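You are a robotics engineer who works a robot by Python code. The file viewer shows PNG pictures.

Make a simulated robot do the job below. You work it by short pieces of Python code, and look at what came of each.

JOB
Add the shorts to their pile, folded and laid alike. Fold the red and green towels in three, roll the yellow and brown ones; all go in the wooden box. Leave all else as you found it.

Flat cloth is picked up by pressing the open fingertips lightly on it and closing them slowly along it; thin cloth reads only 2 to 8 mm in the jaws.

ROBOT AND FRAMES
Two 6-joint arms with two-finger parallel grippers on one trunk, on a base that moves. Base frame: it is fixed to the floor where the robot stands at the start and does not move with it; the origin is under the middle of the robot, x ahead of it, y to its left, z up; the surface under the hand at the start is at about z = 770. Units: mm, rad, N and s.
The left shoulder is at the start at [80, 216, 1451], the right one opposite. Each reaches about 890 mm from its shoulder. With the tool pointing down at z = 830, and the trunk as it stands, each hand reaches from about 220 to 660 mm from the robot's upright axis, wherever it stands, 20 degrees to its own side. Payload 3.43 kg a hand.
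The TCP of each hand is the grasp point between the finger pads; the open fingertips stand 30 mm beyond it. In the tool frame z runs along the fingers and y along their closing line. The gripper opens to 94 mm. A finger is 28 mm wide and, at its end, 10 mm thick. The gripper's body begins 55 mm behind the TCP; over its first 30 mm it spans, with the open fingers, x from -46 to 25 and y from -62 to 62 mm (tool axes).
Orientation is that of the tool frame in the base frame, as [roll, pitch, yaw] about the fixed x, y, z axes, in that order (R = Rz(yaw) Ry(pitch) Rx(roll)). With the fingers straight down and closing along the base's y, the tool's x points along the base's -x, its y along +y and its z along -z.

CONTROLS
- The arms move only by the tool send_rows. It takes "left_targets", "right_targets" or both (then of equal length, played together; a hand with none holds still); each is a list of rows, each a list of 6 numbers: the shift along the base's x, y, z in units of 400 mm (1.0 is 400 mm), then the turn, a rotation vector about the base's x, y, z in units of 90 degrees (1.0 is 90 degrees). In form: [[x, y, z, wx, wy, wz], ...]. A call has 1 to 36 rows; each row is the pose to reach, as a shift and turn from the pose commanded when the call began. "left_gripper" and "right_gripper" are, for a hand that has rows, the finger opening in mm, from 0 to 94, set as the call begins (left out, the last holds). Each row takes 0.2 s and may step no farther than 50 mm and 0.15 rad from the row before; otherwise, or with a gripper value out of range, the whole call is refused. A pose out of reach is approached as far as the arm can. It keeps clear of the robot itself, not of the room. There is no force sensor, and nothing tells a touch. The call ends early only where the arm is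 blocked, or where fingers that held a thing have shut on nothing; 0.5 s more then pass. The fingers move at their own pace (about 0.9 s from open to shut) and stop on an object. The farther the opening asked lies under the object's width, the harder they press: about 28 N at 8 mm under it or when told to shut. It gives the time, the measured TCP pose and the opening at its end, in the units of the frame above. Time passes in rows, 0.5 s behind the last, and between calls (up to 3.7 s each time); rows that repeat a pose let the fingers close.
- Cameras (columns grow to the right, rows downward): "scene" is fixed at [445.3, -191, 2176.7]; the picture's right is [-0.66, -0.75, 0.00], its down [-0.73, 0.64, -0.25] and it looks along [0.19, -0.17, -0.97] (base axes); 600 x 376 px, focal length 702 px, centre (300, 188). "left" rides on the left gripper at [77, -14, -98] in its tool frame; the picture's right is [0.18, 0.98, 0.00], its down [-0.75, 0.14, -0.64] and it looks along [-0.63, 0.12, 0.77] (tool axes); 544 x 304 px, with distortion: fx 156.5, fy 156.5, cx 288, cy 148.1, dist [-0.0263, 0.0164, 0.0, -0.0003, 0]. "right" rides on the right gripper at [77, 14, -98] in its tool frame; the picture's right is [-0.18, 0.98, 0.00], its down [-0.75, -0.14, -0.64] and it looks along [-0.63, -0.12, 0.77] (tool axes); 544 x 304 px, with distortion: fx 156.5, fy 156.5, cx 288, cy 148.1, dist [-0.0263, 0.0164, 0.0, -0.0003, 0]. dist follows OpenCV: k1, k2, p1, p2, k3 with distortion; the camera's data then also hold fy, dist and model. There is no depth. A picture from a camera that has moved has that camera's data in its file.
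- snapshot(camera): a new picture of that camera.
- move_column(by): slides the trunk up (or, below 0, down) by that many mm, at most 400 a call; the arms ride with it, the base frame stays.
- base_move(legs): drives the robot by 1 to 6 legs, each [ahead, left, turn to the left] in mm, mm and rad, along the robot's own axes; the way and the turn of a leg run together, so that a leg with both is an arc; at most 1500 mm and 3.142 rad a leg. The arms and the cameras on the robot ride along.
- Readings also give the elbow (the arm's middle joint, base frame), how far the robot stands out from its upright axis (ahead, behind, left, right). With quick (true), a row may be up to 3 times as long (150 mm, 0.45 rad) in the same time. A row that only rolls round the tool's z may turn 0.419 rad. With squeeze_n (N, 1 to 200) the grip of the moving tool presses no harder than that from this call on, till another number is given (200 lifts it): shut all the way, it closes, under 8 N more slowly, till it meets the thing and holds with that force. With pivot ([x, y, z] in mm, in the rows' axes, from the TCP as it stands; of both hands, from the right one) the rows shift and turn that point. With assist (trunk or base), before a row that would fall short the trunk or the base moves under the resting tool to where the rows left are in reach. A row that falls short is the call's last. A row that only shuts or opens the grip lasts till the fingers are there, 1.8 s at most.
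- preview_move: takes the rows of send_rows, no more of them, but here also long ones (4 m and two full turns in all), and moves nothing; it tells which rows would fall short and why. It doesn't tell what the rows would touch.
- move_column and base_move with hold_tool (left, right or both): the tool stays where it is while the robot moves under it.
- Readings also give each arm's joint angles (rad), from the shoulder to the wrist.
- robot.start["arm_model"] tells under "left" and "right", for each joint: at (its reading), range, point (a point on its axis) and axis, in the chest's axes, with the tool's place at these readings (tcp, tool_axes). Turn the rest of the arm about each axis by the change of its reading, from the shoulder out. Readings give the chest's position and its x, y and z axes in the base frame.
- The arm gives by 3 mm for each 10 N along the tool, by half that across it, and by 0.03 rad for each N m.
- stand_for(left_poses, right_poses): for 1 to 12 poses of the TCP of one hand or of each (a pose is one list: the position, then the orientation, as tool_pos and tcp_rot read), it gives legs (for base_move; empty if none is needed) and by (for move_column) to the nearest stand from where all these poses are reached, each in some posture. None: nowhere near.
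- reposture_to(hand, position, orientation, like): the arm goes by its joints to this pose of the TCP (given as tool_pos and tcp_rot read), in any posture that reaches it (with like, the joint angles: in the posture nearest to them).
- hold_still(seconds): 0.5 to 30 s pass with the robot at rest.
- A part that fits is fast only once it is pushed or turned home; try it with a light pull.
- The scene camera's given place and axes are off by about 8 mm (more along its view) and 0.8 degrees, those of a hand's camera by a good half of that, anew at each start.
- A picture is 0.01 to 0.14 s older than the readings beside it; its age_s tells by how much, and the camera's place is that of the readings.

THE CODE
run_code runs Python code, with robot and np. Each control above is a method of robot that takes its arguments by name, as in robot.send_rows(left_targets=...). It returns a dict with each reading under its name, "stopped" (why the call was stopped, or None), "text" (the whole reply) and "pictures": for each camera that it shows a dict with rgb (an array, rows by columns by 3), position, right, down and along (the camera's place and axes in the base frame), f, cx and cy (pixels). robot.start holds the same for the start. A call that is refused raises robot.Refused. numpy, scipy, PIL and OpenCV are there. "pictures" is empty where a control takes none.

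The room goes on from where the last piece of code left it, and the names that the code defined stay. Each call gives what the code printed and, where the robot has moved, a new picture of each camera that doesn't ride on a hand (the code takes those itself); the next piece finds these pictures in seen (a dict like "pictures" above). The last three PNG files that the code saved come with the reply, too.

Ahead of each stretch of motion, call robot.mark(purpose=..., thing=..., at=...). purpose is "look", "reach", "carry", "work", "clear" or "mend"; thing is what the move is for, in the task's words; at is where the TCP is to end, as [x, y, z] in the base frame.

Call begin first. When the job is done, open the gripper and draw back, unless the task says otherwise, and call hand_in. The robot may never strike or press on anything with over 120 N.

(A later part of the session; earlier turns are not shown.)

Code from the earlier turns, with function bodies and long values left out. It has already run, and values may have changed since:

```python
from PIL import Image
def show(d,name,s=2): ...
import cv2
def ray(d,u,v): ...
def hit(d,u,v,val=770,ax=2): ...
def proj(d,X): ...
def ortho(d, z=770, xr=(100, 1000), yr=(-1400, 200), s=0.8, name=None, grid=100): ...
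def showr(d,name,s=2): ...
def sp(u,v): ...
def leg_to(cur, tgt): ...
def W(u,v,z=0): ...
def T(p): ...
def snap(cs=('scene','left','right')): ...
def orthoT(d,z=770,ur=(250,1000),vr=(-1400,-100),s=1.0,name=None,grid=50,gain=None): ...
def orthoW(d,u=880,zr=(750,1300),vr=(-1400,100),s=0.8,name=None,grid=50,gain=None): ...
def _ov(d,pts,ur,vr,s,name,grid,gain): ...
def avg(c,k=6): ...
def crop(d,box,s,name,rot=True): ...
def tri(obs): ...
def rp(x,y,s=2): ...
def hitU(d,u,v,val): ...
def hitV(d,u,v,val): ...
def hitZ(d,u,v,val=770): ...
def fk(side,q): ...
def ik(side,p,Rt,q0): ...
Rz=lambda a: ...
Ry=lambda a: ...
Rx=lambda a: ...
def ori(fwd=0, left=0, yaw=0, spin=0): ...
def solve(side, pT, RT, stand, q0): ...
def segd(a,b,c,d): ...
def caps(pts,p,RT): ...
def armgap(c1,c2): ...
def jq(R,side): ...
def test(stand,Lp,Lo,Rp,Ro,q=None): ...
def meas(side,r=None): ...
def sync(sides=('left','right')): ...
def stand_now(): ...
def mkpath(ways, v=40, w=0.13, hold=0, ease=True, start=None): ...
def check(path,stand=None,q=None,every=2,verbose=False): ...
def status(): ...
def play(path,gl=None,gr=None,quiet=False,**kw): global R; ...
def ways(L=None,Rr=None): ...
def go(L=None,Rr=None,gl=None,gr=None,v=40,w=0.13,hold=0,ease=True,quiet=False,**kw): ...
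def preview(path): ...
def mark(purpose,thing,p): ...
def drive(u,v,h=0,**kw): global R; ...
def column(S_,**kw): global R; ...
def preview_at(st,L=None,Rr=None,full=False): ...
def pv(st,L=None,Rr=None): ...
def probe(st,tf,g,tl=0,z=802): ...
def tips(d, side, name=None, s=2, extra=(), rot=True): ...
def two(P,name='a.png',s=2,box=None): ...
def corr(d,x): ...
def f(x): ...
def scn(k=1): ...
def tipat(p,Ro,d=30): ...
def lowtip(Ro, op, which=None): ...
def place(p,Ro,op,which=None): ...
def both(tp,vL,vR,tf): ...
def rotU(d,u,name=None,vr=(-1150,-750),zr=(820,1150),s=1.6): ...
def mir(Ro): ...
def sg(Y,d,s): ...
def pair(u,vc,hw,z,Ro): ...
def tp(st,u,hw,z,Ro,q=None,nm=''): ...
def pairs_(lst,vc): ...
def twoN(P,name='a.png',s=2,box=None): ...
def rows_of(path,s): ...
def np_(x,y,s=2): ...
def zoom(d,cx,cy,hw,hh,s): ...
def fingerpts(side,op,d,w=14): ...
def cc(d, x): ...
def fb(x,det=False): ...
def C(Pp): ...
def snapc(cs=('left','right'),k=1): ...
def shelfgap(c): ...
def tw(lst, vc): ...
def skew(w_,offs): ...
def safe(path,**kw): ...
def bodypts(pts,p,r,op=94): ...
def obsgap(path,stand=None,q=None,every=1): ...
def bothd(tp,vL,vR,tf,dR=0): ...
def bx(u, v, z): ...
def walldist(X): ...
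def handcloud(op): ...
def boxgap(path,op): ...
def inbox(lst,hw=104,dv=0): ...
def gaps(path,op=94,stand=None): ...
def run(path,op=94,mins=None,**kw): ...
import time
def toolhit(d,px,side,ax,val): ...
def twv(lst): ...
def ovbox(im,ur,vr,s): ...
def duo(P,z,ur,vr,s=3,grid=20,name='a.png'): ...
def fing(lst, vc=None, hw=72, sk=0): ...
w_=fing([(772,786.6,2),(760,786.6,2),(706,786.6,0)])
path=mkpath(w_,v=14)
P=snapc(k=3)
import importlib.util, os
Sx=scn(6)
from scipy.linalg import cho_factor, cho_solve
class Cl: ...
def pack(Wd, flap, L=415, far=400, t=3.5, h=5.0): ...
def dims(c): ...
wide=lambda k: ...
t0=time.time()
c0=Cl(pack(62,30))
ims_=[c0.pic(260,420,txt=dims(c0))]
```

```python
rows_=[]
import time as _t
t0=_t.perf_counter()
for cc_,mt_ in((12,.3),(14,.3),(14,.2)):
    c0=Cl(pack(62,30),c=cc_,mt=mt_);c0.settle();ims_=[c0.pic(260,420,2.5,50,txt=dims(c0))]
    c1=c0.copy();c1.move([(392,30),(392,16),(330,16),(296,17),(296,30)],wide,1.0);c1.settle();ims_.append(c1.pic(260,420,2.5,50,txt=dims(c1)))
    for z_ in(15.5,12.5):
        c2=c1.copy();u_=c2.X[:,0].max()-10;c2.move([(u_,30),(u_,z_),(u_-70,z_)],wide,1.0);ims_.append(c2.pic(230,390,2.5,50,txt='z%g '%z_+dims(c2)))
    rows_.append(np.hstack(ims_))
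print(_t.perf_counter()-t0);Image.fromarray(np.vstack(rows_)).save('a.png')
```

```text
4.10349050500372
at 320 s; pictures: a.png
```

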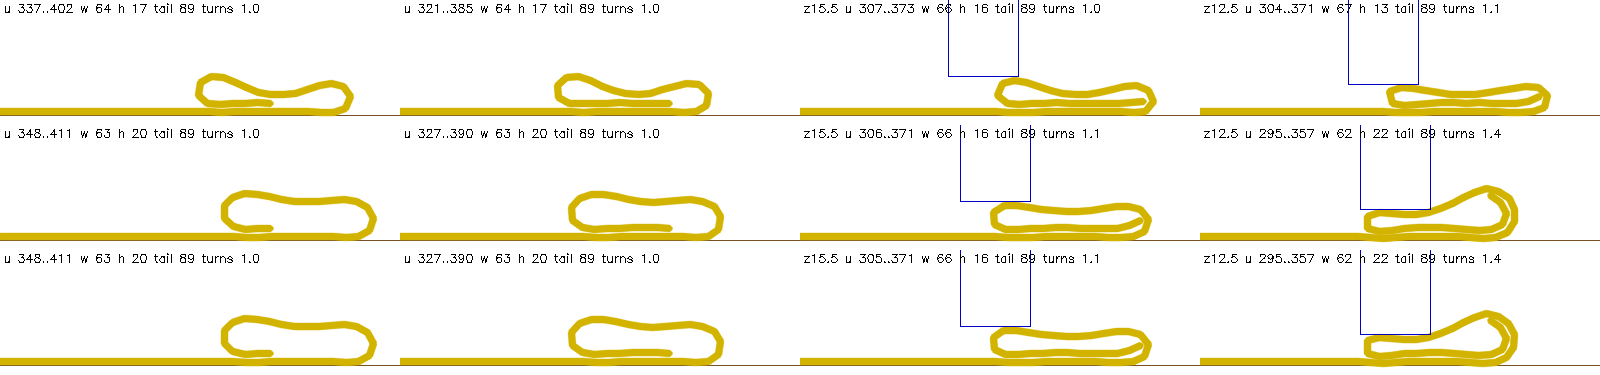

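```python
def nose(c):
    up=c.X[c.X[:,1]>c.t*1.25]; return up[:,0].min()-c.t/2,up[:,0].max()+c.t/2,c.X[:,1].max()+c.t/2
def stroke(c,z0,z1,ln=80,back=10):
    n_,f_,h_=nose(c);u_=f_-back;c.move([(u_,h_+3),(u_,z0),(u_-ln,z1),(u_-ln,h_+8)],wide,1.0);c.settle(15)
rows_=[]
for cc_,mt_,mc_ in((12,.25,.6),(13,.3,.8)):
    c0=Cl(pack(62,32,t=4.4),c=cc_,t=4.4,mt=mt_,mc=mc_);c0.settle();ims_=[c0.pic(260,420,2.5,50,txt=dims(c0))]
    stroke(c0,16.5,17,95);ims_.append(c0.pic(260,420,2.5,50,txt=dims(c0)))
    c2=c0.copy();stroke(c2,13,13);ims_.append(c2.pic(230,390,2.5,50,txt='13 '+dims(c2)))
    stroke(c0,16,16,66,15);ims_.append(c0.pic(230,390,2.5,50,txt='16 '+dims(c0)));rows_.append(np.hstack(ims_))
    for rep in range(2):
        ims_=[]
        for k_ in range(4):
            best=None;n0=nose(c0);tl0=c0.X[-1,0];o=[]
            for dz in(2,4,6,8,10):
                c2=c0.copy();stroke(c2,n0[2]-dz,n0[2]-dz);n1=nose(c2);e_=np.diff(c2.X,axis=0);an=np.unwrap(np.arctan2(e_[:,1],e_[:,0]))
                adv=n0[1]-n1[1];sc_=abs(an[0]-an[-1])/2/np.pi-0.02*abs(c2.X[-1,0]-tl0);o.append('%d/%d'%(adv,tl0-c2.X[-1,0]))
                if best is None or sc_>best[0]: best=(sc_,c2,n0[2]-dz)
            c0=best[1];n1=nose(c0);print(cc_,'h %.0f'%n0[2],o);ims_.append(c0.pic(n1[1]-130,n1[1]+30,2.5,50,txt='%.0f '%best[2]+dims(c0))[:,:400])
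        rows_.append(np.hstack([cv2.resize(i_,(400,125)) for i_ in ims_]))
Image.fromarray(np.vstack(rows_)).save('a.png')
```

```text
12 h 19 ['0/0', '0/0', '1/0', '69/63', '77/75']
12 h 19 ['0/0', '0/0', '2/0', '69/63', '77/75']
12 h 19 ['0/0', '0/0', '2/0', '69/63', '77/75']
12 h 19 ['0/0', '0/0', '2/0', '69/63', '77/75']
12 h 19 ['0/0', '0/0', '2/0', '69/63', '77/75']
12 h 19 ['0/0', '0/0', '2/0', '69/63', '77/75']
12 h 19 ['0/0', '0/0', '2/0', '69/63', '77/75']
12 h 19 ['0/0', '0/0', '2/0', '69/63', '77/75']
13 h 20 ['-3/0', '-2/0', '0/0', '22/16', '60/69']
13 h 20 ['1/0', '2/0', '4/0', '9/0', '57/63']
13 h 20 ['0/0', '0/0', '2/0', '8/0', '57/62']
13 h 20 ['0/0', '1/0', '3/0', '9/0', '57/63']
13 h 20 ['0/0', '0/0', '2/0', '8/0', '57/62']
13 h 20 ['0/0', '1/0', '3/0', '9/0', '57/63']
13 h 20 ['0/0', '0/0', '3/0', '9/0', '57/63']
13 h 20 ['0/0', '1/0', '3/0', '9/0', '57/63']
at 320 s; pictures: a.png
```

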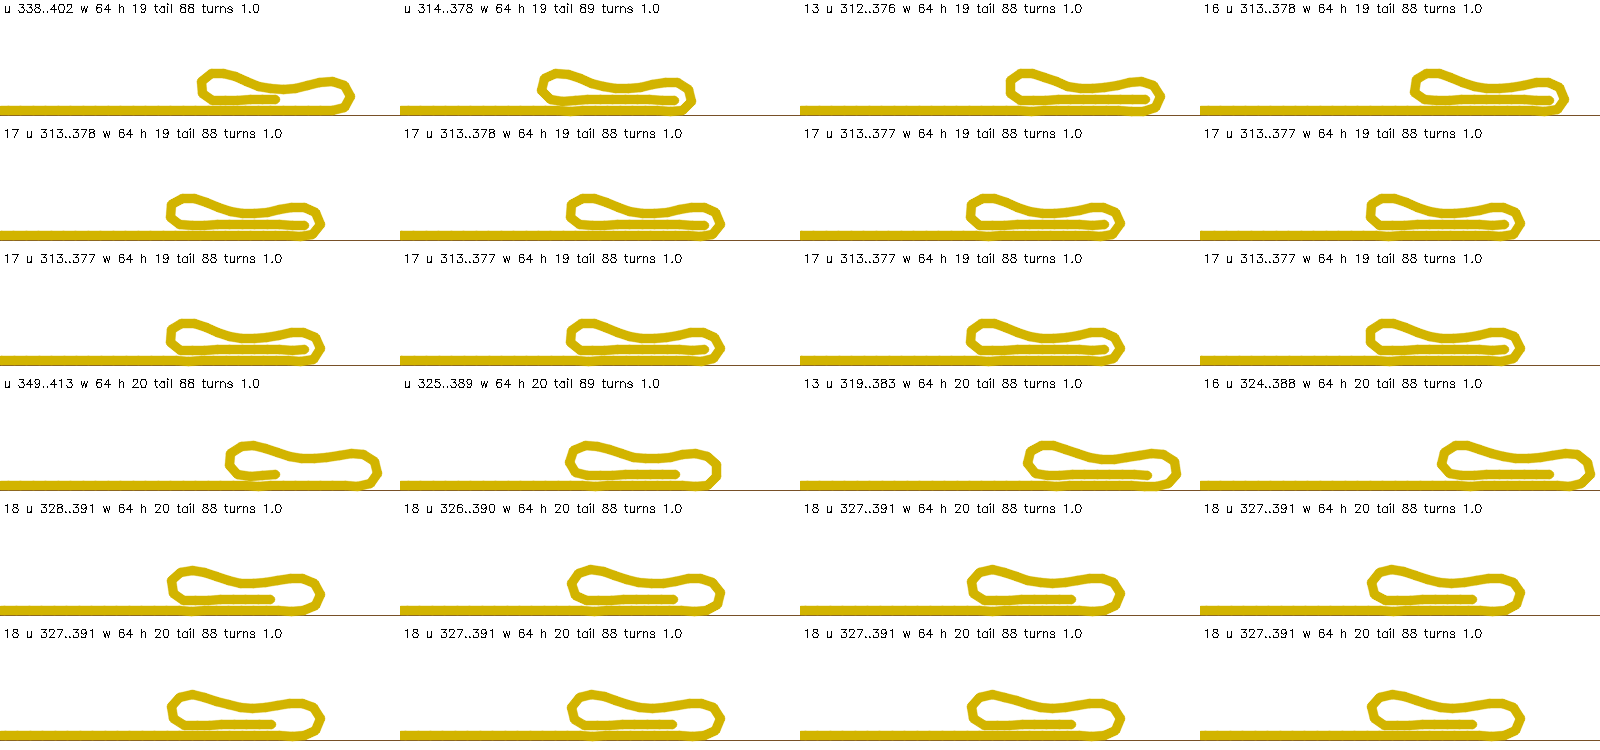

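```python
def spiral(P1,L=415,tail=10,t=4.4,h=5.,far=400):
    r0=P1/2/np.pi-t/2;a=np.linspace(0,40,4000);r=r0+t*1.02*a/2/np.pi;sl=np.r_[0,np.cumsum(r[1:]*np.diff(a))];k=np.searchsorted(sl,L-tail);a=a[:k];r=r[:k]
    ph=a[-1]-a;P=np.c_[far-r[-1]+r*np.sin(ph),t/2+r[-1]-r*np.cos(ph)];P=np.r_[P,[[far-r[-1]-tail,t/2]]]
    sl=np.r_[0,np.cumsum(np.linalg.norm(np.diff(P,axis=0),axis=1))];q=np.linspace(0,sl[-1],int(round(L/h))+1)
    return np.c_[np.interp(q,sl,P[:,0]),np.interp(q,sl,P[:,1])]
rows_=[]
for t_,cc_ in((4.4,12),(3.5,11)):
    ims_=[]
    for P1 in(60,80,100,120,140):
        c0=Cl(spiral(P1,t=t_),c=cc_,t=t_,mt=.28,mc=.6);c0.settle(60);ims_.append(c0.pic(310,430,2.7,65,txt='%d '%P1+dims(c0)[10:]))
    rows_.append(np.hstack(ims_))
Image.fromarray(np.vstack(rows_)).save('a.png')
```

```text
at 320 s; pictures: a.png
```

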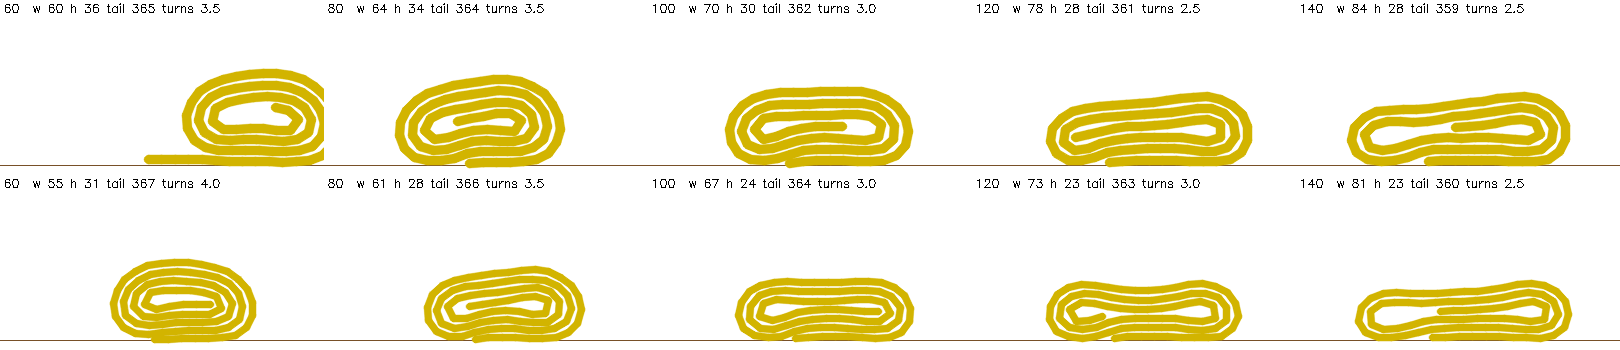

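```python
def mk(cc=12,t=4.4,mt=.25,mc=.6,mf=1.0,Wd=64,flap=52):
    c=Cl(pack(Wd,flap,t=t),c=cc,t=t,mt=mt,mc=mc,mf=mf);c.settle(30);return c
def film(c,keys,fn,u0,u1,sc=2,zh=75,end=True):
    o=[]
    for a,b in zip(keys[:-1],keys[1:]):
        c.move([a,b],fn,1.0);o.append(c.pic(u0,u1,sc,zh))
    if end: c.settle(25);o.append(c.pic(u0,u1,sc,zh,txt=dims(c)[12:]))
    return o
edge=lambda k:[(k[0]+14,k[1]+20,0,14,20)]   # key = near lower corner of the finger
rows_=[]
for keys in ([(4,1),(-6,1),(-16,10),(-32,20),(-55,24),(-80,20)],[(4,1),(-4,1),(-10,10),(-22,20),(-45,24),(-80,20)],[(4,1),(-10,1),(-25,10),(-45,20),(-70,26),(-95,22)],[(4,1),(-20,4),(-40,10),(-60,16),(-80,22),(-100,24)]):
    c=mk();f_=nose(c)[1];rows_.append(np.hstack(film(c,[(f_+a,b) for a,b in keys],edge,f_-135,f_+15,1.8)))
Image.fromarray(np.vstack(rows_)).save('a.png')
```

```text
at 320 s; pictures: a.png
```

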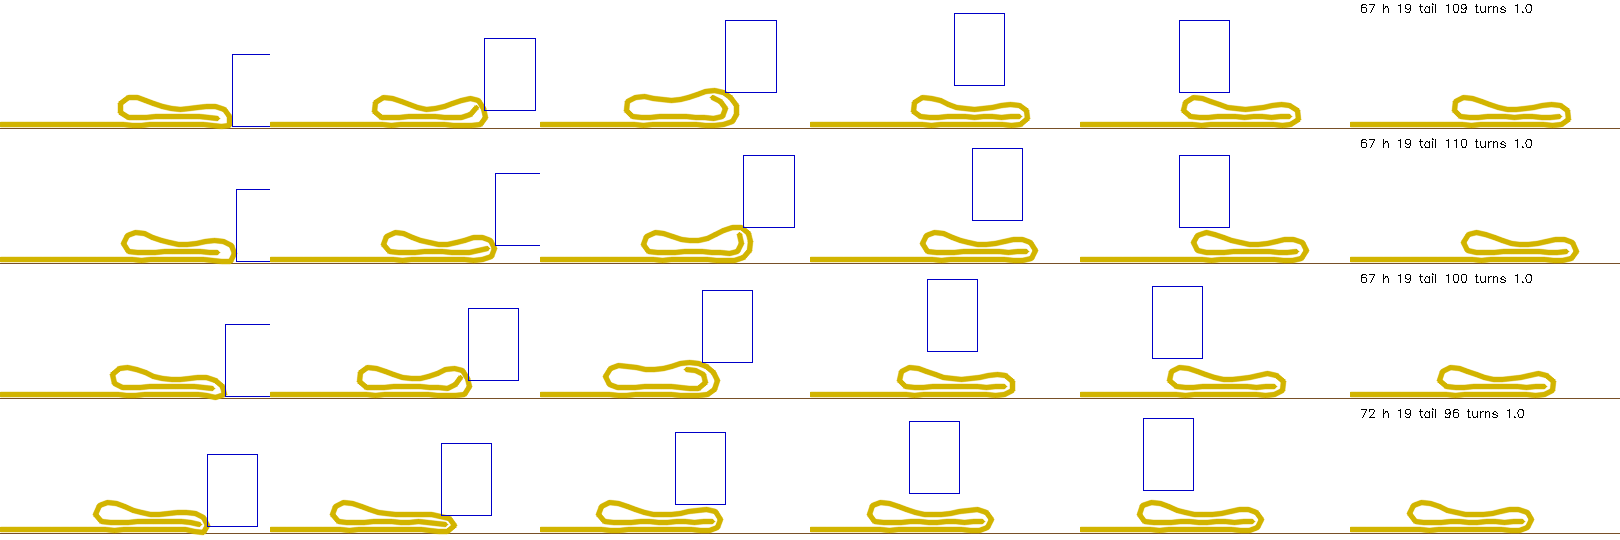

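```python
plate=lambda k:[(k[0],k[1]+10,0,600,10)]
def belt(c,N_=40,dist=440,z=None,pics=8):
    # plate held at about constant normal force
    n_,f_,h_=nose(c);u=f_;z=h_+1;o=[];log=[]
    for k in range(int(dist)):
        c.step([np.array(plate((u,z))[0],float)]);fo=c.fo[0];z+=np.clip((fo-N_)/N_*.3,-.4,.4);u-=1
        if k%(dist//pics)==dist//pics-1:
            f_=nose(c)[1];o.append(c.pic(f_-90,f_+10,2,60,txt='z%.0f '%z+dims(c)[11:].replace('turns','').replace('tail','t')));log.append(round(z,1))
    return o
rows_=[]
for kw,N_ in((dict(),40),(dict(),100),(dict(Wd=46,flap=30),40),(dict(Wd=46,flap=30),100),(dict(mt=.2,mc=.9),50),(dict(Wd=46,flap=30,mt=.2,mc=.9),50)):
    c=mk(**kw);rows_.append(np.hstack(belt(c,N_,dist=520 if not kw.get('Wd') else 600)))
Image.fromarray(np.vstack(rows_)).save('a.png')
```

```text
at 320 s; pictures: a.png
```

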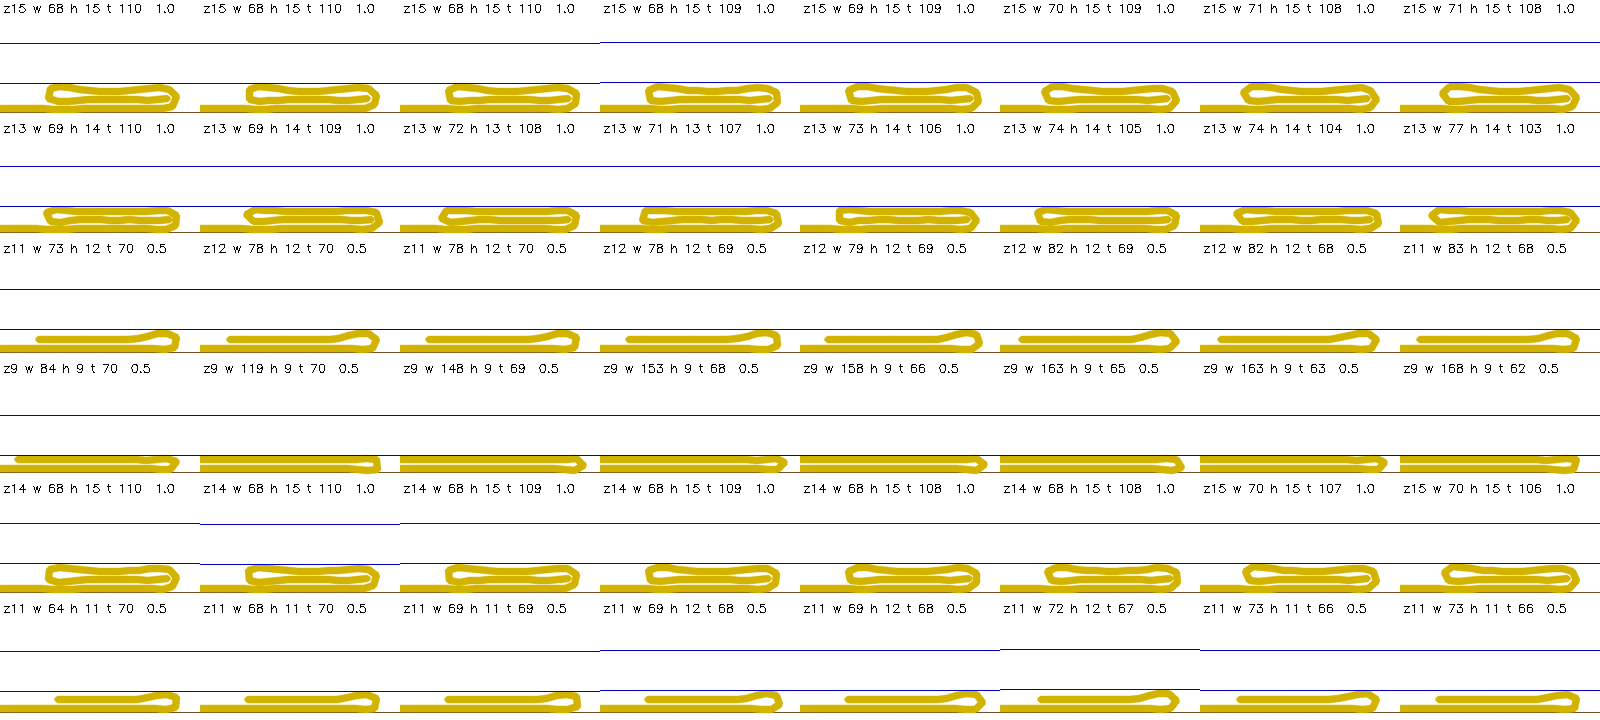

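```python
rows_=[];ims_=[]
for P1 in(40,60,80,100,130):
    c0=Cl(spiral(P1),c=8.5,t=4.4,mt=.28,mc=.6);c0.settle(60);ims_.append(c0.pic(305,425,2.667,65,txt='%d '%P1+dims(c0)[10:])[:,:320])
rows_.append(np.hstack(ims_))
ims_=[]
for Wd,fl in((34,22),(38,26),(42,28),(48,30),(62,30)):
    c0=mk(8.5,Wd=Wd,flap=fl);ims_.append(c0.pic(305,425,2.667,45,txt='%d '%Wd+dims(c0)[10:])[:,:320])
rows_.append(np.hstack(ims_))
for kw,N_ in((dict(),60),(dict(Wd=40,flap=28),40),(dict(Wd=40,flap=28),100)):
    c=mk(8.5,**kw);rows_.append(np.hstack(belt(c,N_,dist=520)))
Image.fromarray(np.vstack([cv2.resize(r_,(1600,r_.shape[0])) for r_ in rows_])).save('a.png')
```

```text
at 320 s; pictures: a.png
```

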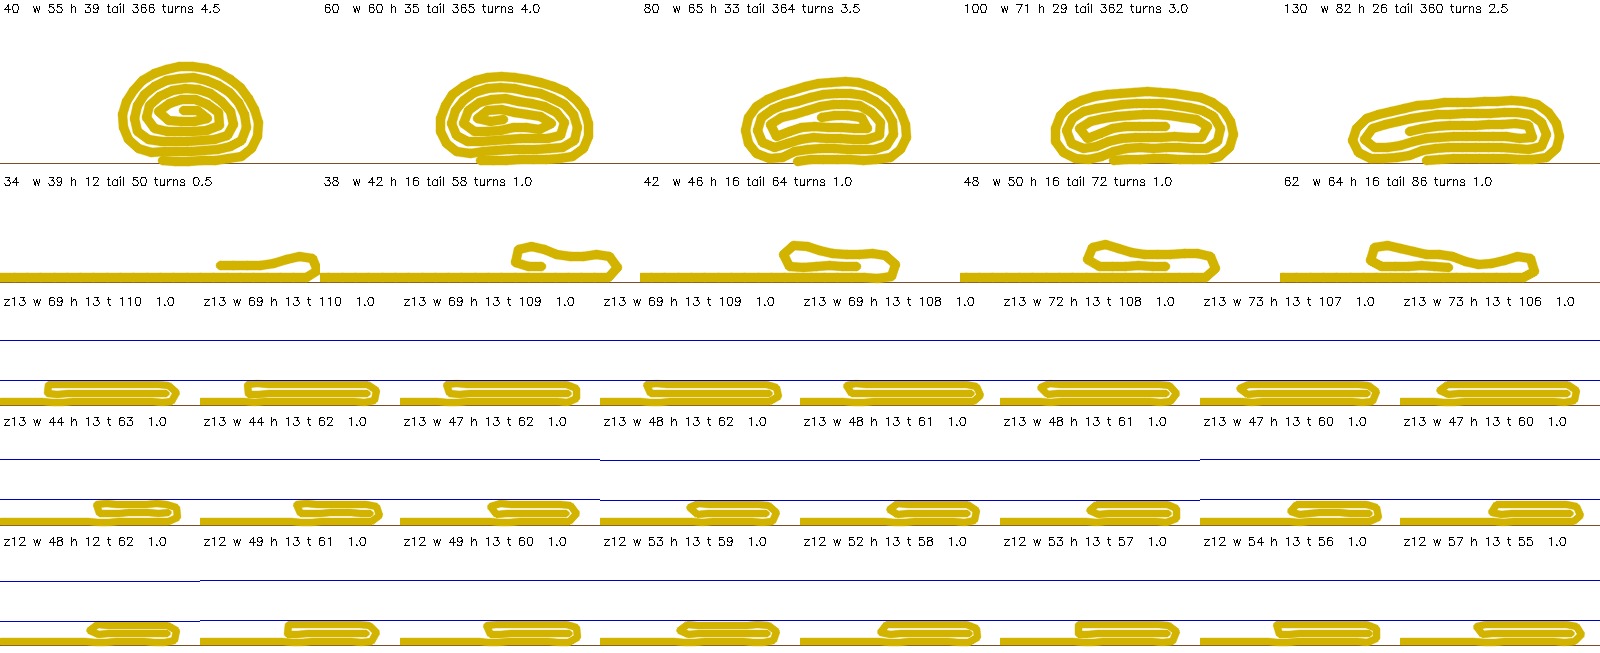

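```python
def jaws(k):
    u,z,a,op=k;a=np.radians(a);up=np.array([-np.sin(a),np.cos(a)]);ax=np.array([np.cos(a),np.sin(a)]) # a>0: wrist toward the robot (-u)
    return [(*(np.array([u,z])+ax*s_*(op/2+5)+up*20),a,5,20) for s_ in(-1,1)]
def close(c,k,Fm=220,mn=3,dz=0):
    k=list(k)
    while k[3]>mn:
        k[3]-=.6;k[1]+=dz*.6;c.step([np.array(f,float) for f in jaws(k)])
        if min(c.fo)>Fm and k[3]<60: break
    return k
def shot(c,u0,txt=''): return c.pic(u0,u0+130,1.75,80,txt)[:,:227]
rows_=[]
for flap,grab,zf in((62,22,13.0),(62,30,13.0),(30,24,9.5),(30,32,12.)):
    c=mk(8.5,flap=min(flap,54));n_,f_,h_=nose(c);u0=f_-110;o=[shot(c,u0)]
    op=grab+4;a=-12;k=[f_+4-op/2,zf-(op/2+5)*np.sin(np.radians(12)),a,op];c.move([[k[0],28,a,op],k],jaws);o.append(shot(c,u0))
    k=close(c,k,Fm=260);o.append(shot(c,u0,'%.0f'%k[3]))
    k2=[k[0]-6,24,20,k[3]];c.move([k,k2],jaws);o.append(shot(c,u0))
    k3=[k[0]-18,29,58,k[3]];c.move([k2,k3],jaws);o.append(shot(c,u0))
    k4=[k3[0]-3,k3[1]+3,58,k[3]+10];c.move([k3,k4,[k4[0]-30,k4[1]+18,58,k4[3]]],jaws);o.append(shot(c,u0));c.settle(40);o.append(shot(c,u0,dims(c)[11:]))
    rows_.append(np.hstack(o))
Image.fromarray(np.vstack(rows_)).save('a.png')
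```

```text
at 320 s; pictures: a.png
```

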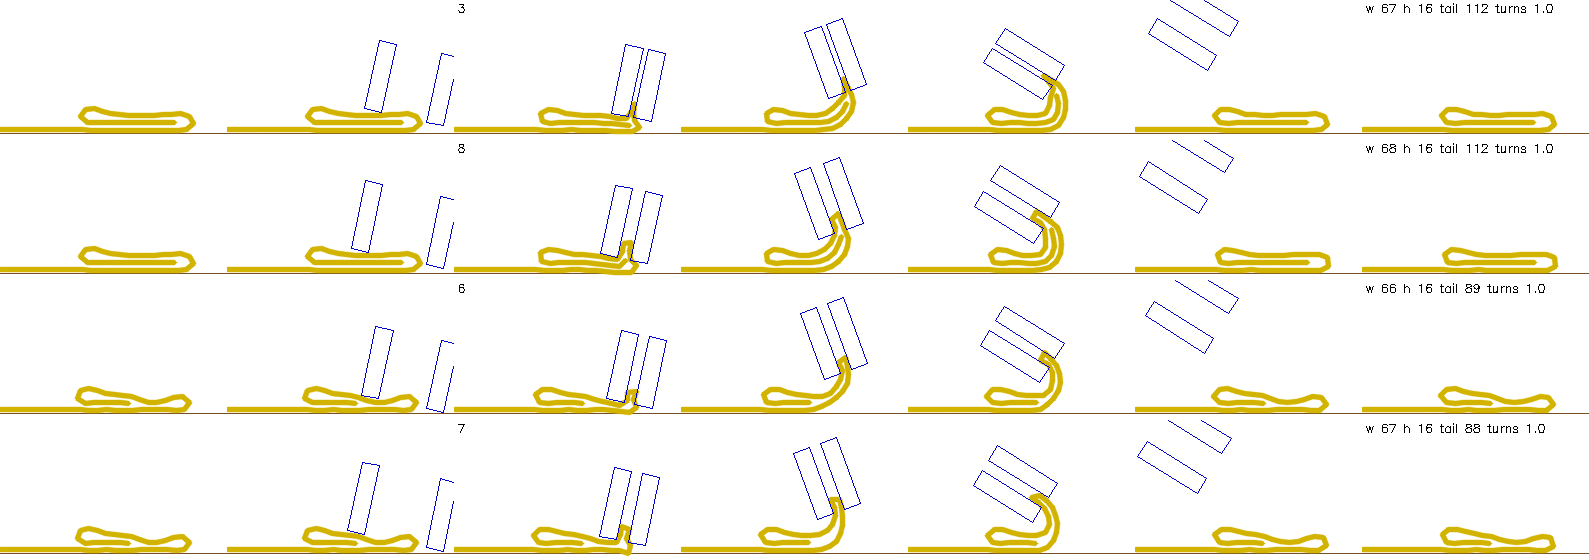

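```python
def polar(c):
    X=c.X;up=X[X[:,1]>c.t*1.25];n_,f_,h_=nose(c);m=X[:,0]>n_-3;ce=X[m].mean(0);a=np.unwrap(np.arctan2(*(X[m]-ce).T[::-1]));a=(a[-1]-a)/2/np.pi
    return -a[0],np.ptp(a)
def gt(c,a0=-10,a1=65,Fm=200,rise=0.,o=None,u0=None,opn=8,pull=0,lift=0):
    n_,f_,h_=nose(c);op=min(f_-n_+5,94);u=(n_+f_)/2;z=c.t+1-(op/2)*np.sin(np.radians(a0));z=max(z,1-(op/2+10)*np.sin(np.radians(a0)))
    k=[u,z,a0,op];c.move([[u,h_+12,a0,op],k],jaws,1.0);k=close(c,k,Fm=Fm,dz=rise)
    if o is not None:o.append(shot(c,u0,'%.0f'%k[3]))
    n2,f2,h2=nose(c);r=max(h2/2,8);ce=np.array([k[0],r]);d=r-k[1] # centre sits d up the tool from the tips
    keys=[k]
    for a in np.linspace(a0,a1,7)[1:]:
        ar=np.radians(a);zt=max(c.t+1+lift+(k[3]/2+10)*np.sin(max(ar,0)),r-d*np.cos(ar));keys.append([ce[0]-(r*np.radians(a-a0))*(1-pull)+d*np.sin(ar),zt,a,k[3]])
    c.move(keys,jaws,1.0)
    if o is not None:o.append(shot(c,u0))
    k=keys[-1];ar=np.radians(a1);k2=[k[0],k[1]+opn/2*np.sin(ar),a1,k[3]+opn];k3=[k2[0]-45*np.sin(ar),k2[1]+45*np.cos(ar)*.4,a1,k2[3]]
    c.move([k,k2,k3,[k3[0]-5,k3[1]+15,a1,k3[3]]],jaws,1.0);c.settle(30)
    if o is not None:o.append(shot(c,u0,dims(c)[11:22]+' %.1f/%.1f'%polar(c)))
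rows_=[]
for kw,g_ in((dict(),dict()),(dict(),dict(rise=.25)),(dict(Wd=42,flap=28),dict()),(dict(Wd=42,flap=28),dict(rise=.3))):
    c=mk(8.5,**kw);o=[]
    for k_ in range(7):
        oo=[];gt(c,o=oo,u0=nose(c)[1]-110,**g_);o+=oo if k_==0 else oo[-1:]
    rows_.append(np.hstack([i_[30:,40:] if 0 else i_[:,:] for i_ in o]))
Image.fromarray(np.vstack(rows_)).save('a.png')
```

```text
at 320 s; pictures: none, as the robot has not moved
```

```python
im_=np.vstack(rows_);print(im_.shape);Image.fromarray(im_).resize((1600,int(im_.shape[0]*1600/im_.shape[1])),Image.LANCZOS).save('b.png')
```

```text
(560, 2043, 3)
at 320 s; pictures: b.png
```

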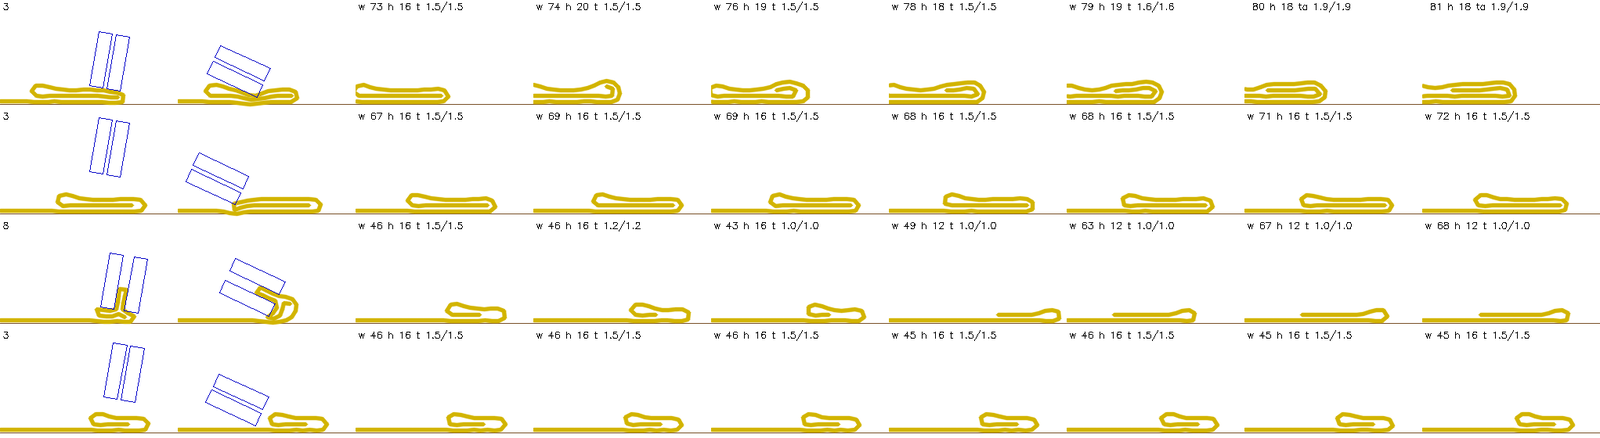

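```python
def sheet(rows_,name='b.png'):
    w_=max(r_.shape[1] for r_ in rows_);im_=np.vstack([np.pad(r_,((0,0),(0,w_-r_.shape[1]),(0,0)),constant_values=255) for r_ in rows_])
    Image.fromarray(im_).resize((min(w_,1600),int(im_.shape[0]*min(w_,1600)/w_)),Image.LANCZOS).save(name)
def shot(c,u0,txt=''): return c.pic(u0,u0+100,1.78,75,txt)[:,:177]
def gt(c,a1=65,Fm=200,rise=0.,o=None,opn=8,pull=0,lift=0,a0=0,opmin=3):
    n_,f_,h_=nose(c);op=min(f_-n_+5,94);u=(n_+f_)/2;z=c.t+.3;u0=u-60
    k=[u,z,a0,op];c.move([[u,h_+12,a0,op],k],jaws,1.0);k=close(c,k,Fm=Fm,dz=rise,mn=opmin)
    if o is not None:o.append(shot(c,u0,'%.0f'%k[3]))
    n2,f2,h2=nose(c);r=max(h2/2,8);ce=np.array([k[0],r]);d=r-k[1]
    keys=[k]
    for a in np.linspace(a0,a1,7)[1:]:
        ar=np.radians(a);zt=max(c.t+1+lift+(k[3]/2+10)*np.sin(max(ar,0)),r-d*np.cos(ar));keys.append([ce[0]-(r*np.radians(a-a0))*(1-pull)+d*np.sin(ar),zt,a,k[3]])
    c.move(keys,jaws,1.0)
    if o is not None:o.append(shot(c,u0))
    k=keys[-1];ar=np.radians(a1);k2=[k[0],k[1]+opn/2*np.sin(ar),a1,k[3]+opn];k3=[k2[0]-45*np.sin(ar),k2[1]+45*np.cos(ar)*.4,a1,k2[3]]
    c.move([k,k2,k3,[k3[0]-5,k3[1]+15,a1,k3[3]]],jaws,1.0);c.settle(30)
    if o is not None:o.append(shot(c,nose(c)[1]-92,dims(c)[11:21]+' %.1f/%.1f'%polar(c)))
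rows_=[]
for kw,g_ in((dict(),dict()),(dict(),dict(rise=.15)),(dict(Wd=42,flap=28),dict()),(dict(Wd=42,flap=28),dict(rise=.2)),(dict(Wd=42,flap=28),dict(a1=80))):
    c=mk(8.5,**kw);o=[]
    for k_ in range(5):
        oo=[];gt(c,o=oo,**g_);o+=oo if k_<2 else oo[-1:]
    rows_.append(np.hstack(o))
sheet(rows_)
```

```text
at 320 s; pictures: b.png
```

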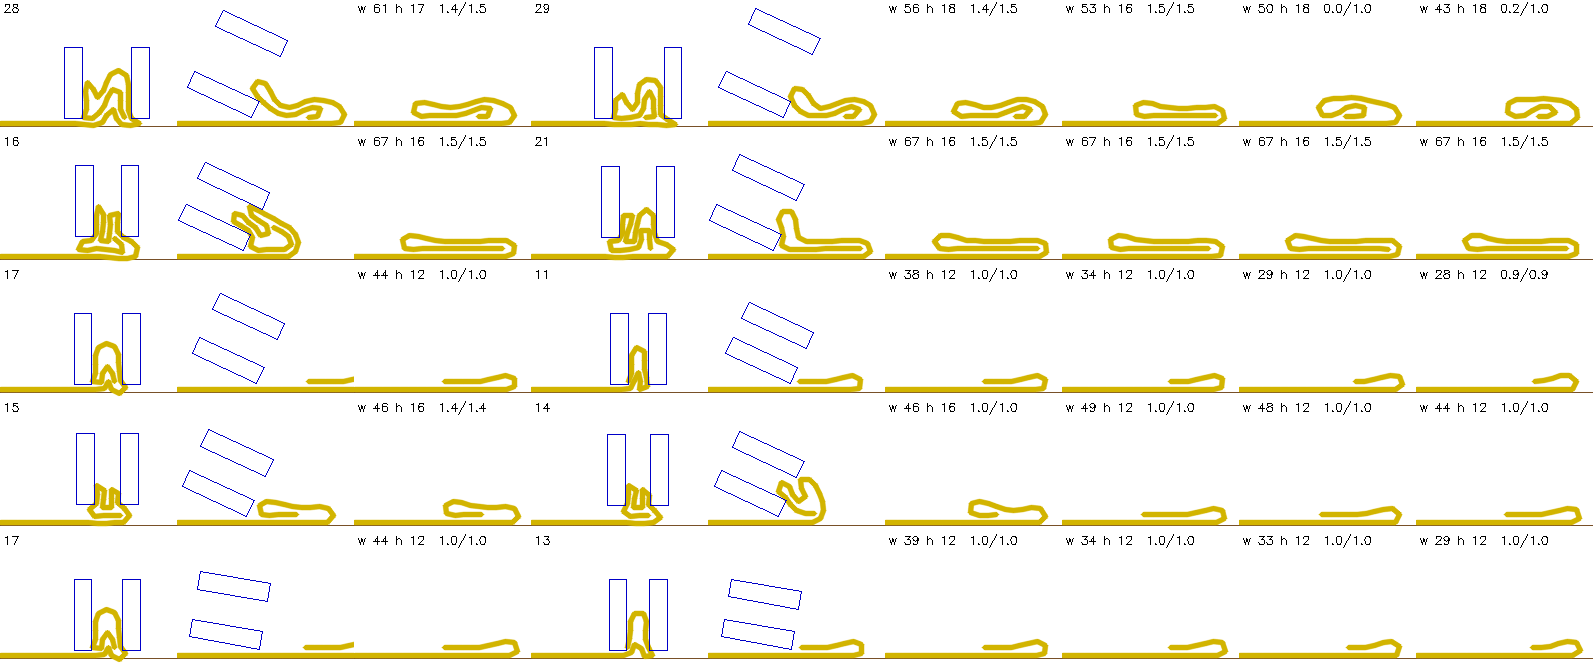

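```python
def ovalspiral(Wd,inner,L=415,far=400,t=4.4,h=5.):
    # flat pack; 'inner' = cloth length past the near nose (goes round the far nose if long enough)
    r1=11.;r2=r1-t/2;r3=r1-t;cx=far-r1-t/2;zc=t/2+r1;P=[[far-L,t/2]]+[[cx+r1*np.sin(a),zc-r1*np.cos(a)] for a in np.linspace(0,np.pi,20)]
    c2=far-Wd+r2+t/2;P+=[[c2-r2*np.sin(a),zc+r1-r2+r2*np.cos(a)] for a in np.linspace(0,np.pi,20)]
    Q=np.array([P[-1]]+[[cx+r3*np.sin(a),zc-r3*np.cos(a)] for a in np.linspace(0,np.pi,20)]+[[c2,zc+r3]]);sl=np.r_[0,np.cumsum(np.linalg.norm(np.diff(Q,axis=0),axis=1))]
    q=np.linspace(0,inner,40)[1:];P=np.r_[P,np.c_[np.interp(q,sl,Q[:,0]),np.interp(q,sl,Q[:,1])]][::-1]
    sl=np.r_[0,np.cumsum(np.linalg.norm(np.diff(P,axis=0),axis=1))];q=np.linspace(0,L,int(round(L/h))+1)
    return np.c_[np.interp(q,sl,P[:,0]),np.interp(q,sl,P[:,1])]
def doze(c,dist,o,anchor=True,ang=0,zf=1.0,nshots=5):
    n_,f_,h_=nose(c);pin=(np.array([c.N-1]),c.X[-1:].copy()) if anchor else None;a=np.radians(ang);u0=n_-12
    for k in range(int(dist)+3):
        co=np.array([n_-3+k,c.t+zf]);ce=co+np.array([-5*np.cos(a)-20*np.sin(a),-5*np.sin(a)+20*np.cos(a)])+[0,max(0,10*np.sin(a))]
        c.step([np.array([*ce,a,5,20])],pin=pin)
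        if k%(dist//nshots)==dist//nshots-1:o.append(shot(c,u0+k//3))
    c.settle(40);o.append(shot(c,nose(c)[1]-85,dims(c)[11:21]+' %.1f/%.1f'%polar(c)))
rows_=[]
for inner,kw,mc_ in((30,{},.6),(50,{},.6),(85,{},.6),(85,dict(ang=-15),.6),(85,dict(anchor=False),.6),(85,{},.9),(50,dict(ang=-15),.9)):
    c=Cl(ovalspiral(64,inner),c=8.5,t=4.4,mt=.25,mc=mc_);c.settle(40);o=[shot(c,nose(c)[1]-85,'inner %d'%inner)];doze(c,56,o,nshots=7,**kw);rows_.append(np.hstack(o)[:,:][np.r_[0:16,60:133]])
sheet(rows_)
```

```text
at 320 s; pictures: b.png
```

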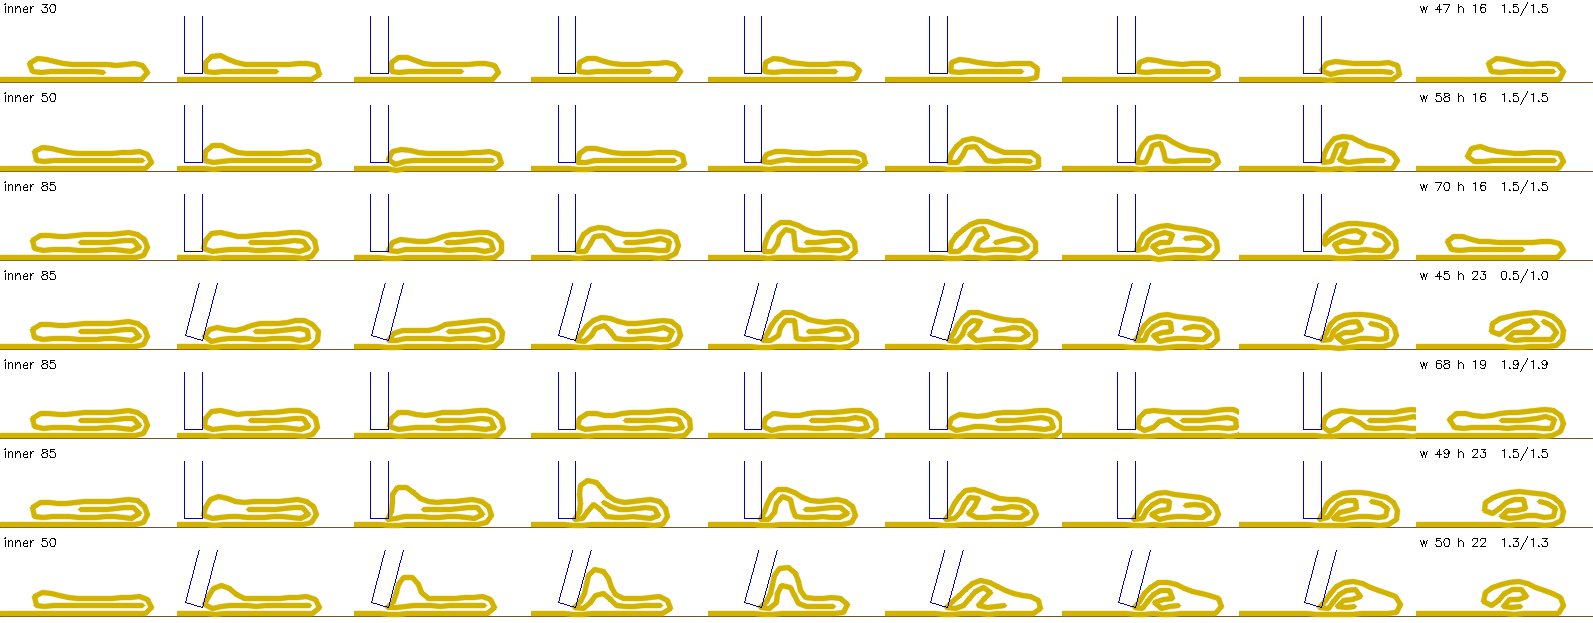

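```python
def topat(c,u,w=6):
    m=np.abs(c.X[:,0]-u)<w;return c.X[m,1].max()+c.t/2 if m.any() else 0
def press(c,k,N_=60,zmin=0):
    k=list(k)
    while k[1]>zmin:
        k[1]-=.5;c.step([np.array(f,float) for f in jaws(k)])
        if max(c.fo)>N_:break
    return k
def flip(c,o=None,grab=24,a0=-10,a1=40,over=0,N_=150,hz=.75,zend=6):
    n_,f_,h_=nose(c);Wd=f_-n_;op=grab+4;u0=f_-90
    k=press(c,[f_+4-op/2,h_+6,a0,op],N_);k=close(c,k,Fm=250)
    if o is not None:o.append(shot(c,u0,'%.0f'%k[3]))
    r=k[0]-n_-h_*.3;ce=n_+h_*.3;keys=[k]
    for f in np.linspace(0,1,9)[1:]:
        an=np.pi*f;keys.append([ce+r*np.cos(an)-(over+h_*.9)*f,k[1]+(zend+h_*.5-k[1]+6)*f+r*hz*np.sin(an),a0+(a1-a0)*f,k[3]])
    c.move(keys[:5],jaws,1.0)
    if o is not None:o.append(shot(c,u0-10))
    c.move(keys[4:],jaws,1.0)
    if o is not None:o.append(shot(c,u0-35))
    k=keys[-1];k2=[k[0]-3,k[1]+6,a1,k[3]+14];c.move([k,k2,[k2[0]-22,k2[1]+22,a1,k2[3]]],jaws,1.0);c.settle(30)
    if o is not None:o.append(shot(c,nose(c)[1]-92,dims(c)[11:21]+' %.1f/%.1f'%polar(c)))
rows_=[]
for kw,g_ in((dict(Wd=42,flap=28),dict()),(dict(Wd=42,flap=28),dict(grab=18)),(dict(Wd=42,flap=28),dict(over=-8)),(dict(Wd=42,flap=28),dict(a1=10)),(dict(),dict())):
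    c=mk(8.5,**kw);o=[]
    for k_ in range(5):
        oo=[];flip(c,oo,**g_);o+=oo if k_<1 else oo[-1:]
        if k_==1:o.insert(-1,oo[0])
    rows_.append(np.hstack(o))
sheet(rows_)
```

```text
at 320 s; pictures: b.png
```

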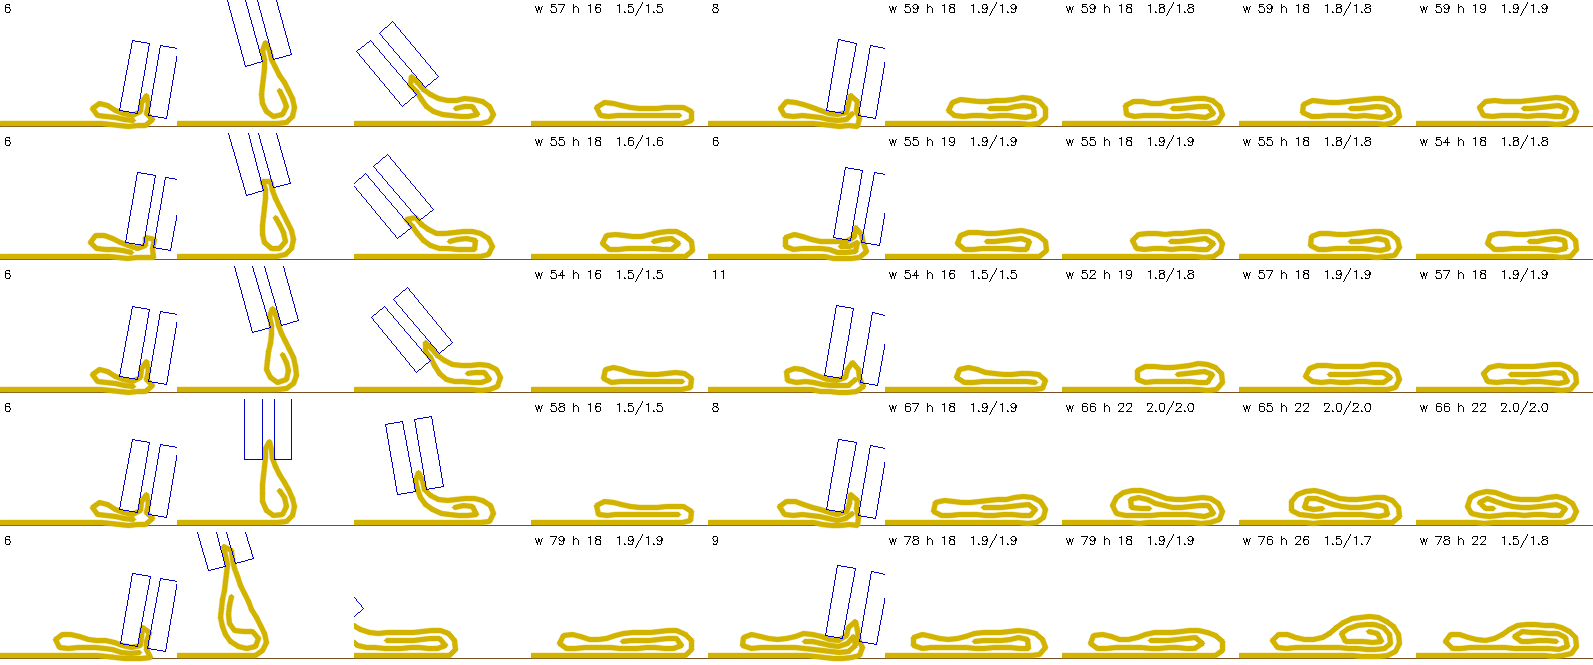

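```python
def flatspiral(fl,halfturns,L=415,t=4.4,h=5.,far=400,g=3.):
    # inner flap fl, then half turns of growing radius; ends lying on the table heading to -u
    s_=-1 if halfturns%2==0 else 1;P=[np.array([0.,0.]),np.array([s_*fl,0.])];r=t/2+g/2
    for k in range(halfturns):
        up=s_<0;c0=P[-1]+[0,r if up else -r]
        P+=[c0+r*np.array([s_*np.sin(a),(-1 if up else 1)*np.cos(a)]) for a in np.linspace(0,np.pi,14)[1:]];s_=-s_;P.append(P[-1]+[s_*fl,0]);r+=t/2*1.02
    P.append(P[-1]+[-600,0]);P=np.array(P);P[:,1]+=t/2-P[-1,1];P[:,0]+=far-P[:,0].max()
    sl=np.r_[0,np.cumsum(np.linalg.norm(np.diff(P,axis=0),axis=1))];q=np.linspace(0,L,int(round(L/h))+1)
    return np.c_[np.interp(q,sl,P[:,0]),np.interp(q,sl,P[:,1])]
def turns(c):
    e=np.diff(c.X,axis=0);an=np.unwrap(np.arctan2(e[:,1],e[:,0]));return (an[-1]-an[0])/2/np.pi
def rstroke(c,p,o=None,err=(0,0)):
    n_,f_,h_=nose(c);Wd=f_-n_;f_+=err[0]
    keys=[(f_+3,1),(f_-p[0],1),(f_-p[1]*Wd,p[2]*h_+err[1]),(f_-p[3]*Wd,p[4]*h_+err[1]),(f_-p[5]*Wd,p[6]*h_+err[1]),(f_-p[7]*Wd,p[8]*h_+err[1])]
    for a,b in zip(keys[:-1],keys[1:]):
        c.move([a,b],edge,1.0)
        if o is not None and b!=keys[1]:o.append(shot(c,f_-95+(b[0]-f_)*.3))
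    c.move([keys[-1],(keys[-1][0],h_+22)],edge,1.0);c.settle(25)
    if o is not None:o.append(shot(c,nose(c)[1]-92,dims(c)[11:21]+' %.1f'%turns(c)))
def score(c0,c):
    n_,f_,h_=nose(c);return (turns(c0)-turns(c))*np.sign(-turns(c0))-0.012*((f_-n_)-(nose(c0)[1]-nose(c0)[0]))-0.002*abs(c.X[-1,0]-c0.X[-1,0])
rng=np.random.default_rng(0);rows_=[];t0=_t.perf_counter()
for fl,ht in((26,2),(24,3),(12,3)):
    c0=Cl(flatspiral(fl,ht),c=8.5,t=4.4,mt=.25,mc=.6);c0.settle(40);res=[]
    for k_ in range(45):
        a=np.cumsum(rng.uniform([.2,.2,.2,.3],[.6,.6,.6,.8]));p=[rng.uniform(0,8),a[0],rng.uniform(.4,1.1),a[1],rng.uniform(.9,1.7),a[2],rng.uniform(.9,1.7),a[3],rng.uniform(.7,1.4)]
        c=c0.copy();rstroke(c,p);res.append((score(c0,c),p))
    res.sort(key=lambda x:-x[0]);print(fl,ht,dims(c0),[round(r_[0],2) for r_ in res[:12]],np.round(res[0][1],2),_t.perf_counter()-t0)
    o=[shot(c0,310)];rstroke(c0.copy(),res[0][1],o);rows_.append(np.hstack(o))
sheet(rows_)
```

```text
26 2 u 391..434 w 43 h 12 tail 62 turns 0.5 [np.float64(0.46), np.float64(0.17), np.float64(0.13), np.float64(0.13), np.float64(0.06), np.float64(-0.01), np.float64(-0.07), np.float64(-0.12), np.float64(-0.12), np.float64(-0.12), np.float64(-0.12), np.float64(-0.12)] [4.45 0.21 0.56 0.47 1.35 1.03 0.91 1.72 1.2 ] 17.0518485529974
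24 3 u 359..403 w 44 h 18 tail 105 turns 1.5 [np.float64(0.5), np.float64(0.5), np.float64(0.5), np.float64(0.49), np.float64(0.49), np.float64(0.48), np.float64(0.48), np.float64(0.48), np.float64(0.48), np.float64(0.47), np.float64(0.45), np.float64(0.44)] [2.58 0.52 1.05 0.95 1.28 1.21 1.62 1.55 1.02] 39.784589438000694
12 3 u 413..446 w 34 h 12 tail 69 turns 0.5 [np.float64(-0.1), np.float64(-0.1), np.float64(-0.11), np.float64(-0.11), np.float64(-0.12), np.float64(-0.12), np.float64(-0.12), np.float64(-0.12), np.float64(-0.16), np.float64(-0.16), np.float64(-0.16), np.float64(-0.16)] [5.45 0.26 0.94 0.58 0.96 1.05 0.98 1.71 1.3 ] 52.93899436399806
at 320 s; pictures: b.png
```

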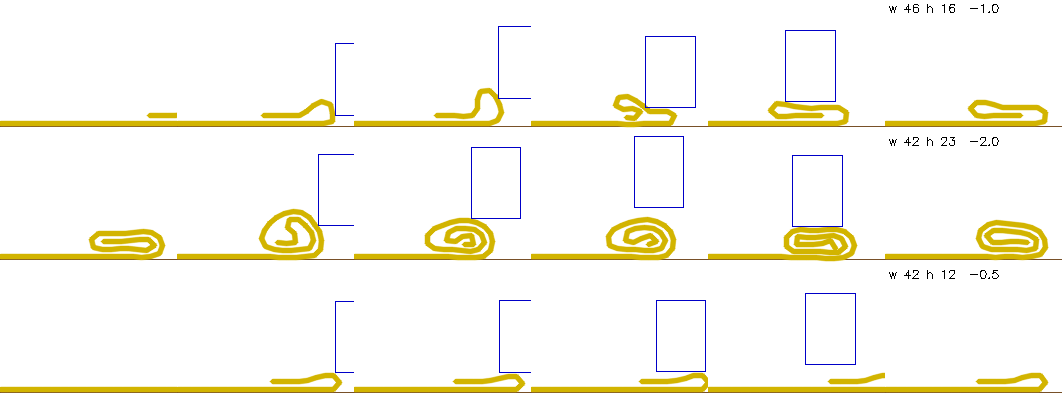

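```python
w_=fing([(706,800,0),(722,822,0),(745,828,0)])
path=mkpath(w_,v=20)
mark('reach','yellow towel',w_['left'][-1][0])
run(path,54)
P=snapc(k=4); duo(P,785,(650,810),(-560,-240),s=3.5); two(P,'b.png',3,box=(10,130,490,304))
Sx=scn(5); a_=orthoT(Sx,z=775,ur=(460,790),vr=(-620,-160),s=2,grid=25); b_=orthoT(Sx,z=778,ur=(670,780),vr=(-320,-240),s=6,grid=10)
Image.fromarray(np.hstack([a_,b_])).save('c.png')
```

```text
{'box': (315, 'r', 4), 'shelf': (39, 'l', 4), 'table': (112, 'r', 0), 'pile': (352, 'r', 0), 'wall': (177, 'r', 4), 'rail': (106, 'l', 4)}
left at [ 746.  -328.6  858. ] off [ 1.  -1.6  0. ] rot off 0.005 open 54.2 q [-0.27  0.56  1.23 -0.   -1.78  0.27]
right at [ 745.5 -472.4  858.1] off [ 0.5 -1.4  0.1] rot off 0.004 open 53.6 q [-0.27  0.56  1.22  0.   -1.78  0.27]
t 321.3 stand [ 142.8 -399.9   -0.1 1319.7] stopped None
at 321 s; pictures: scene, a.png, b.png, c.png
```

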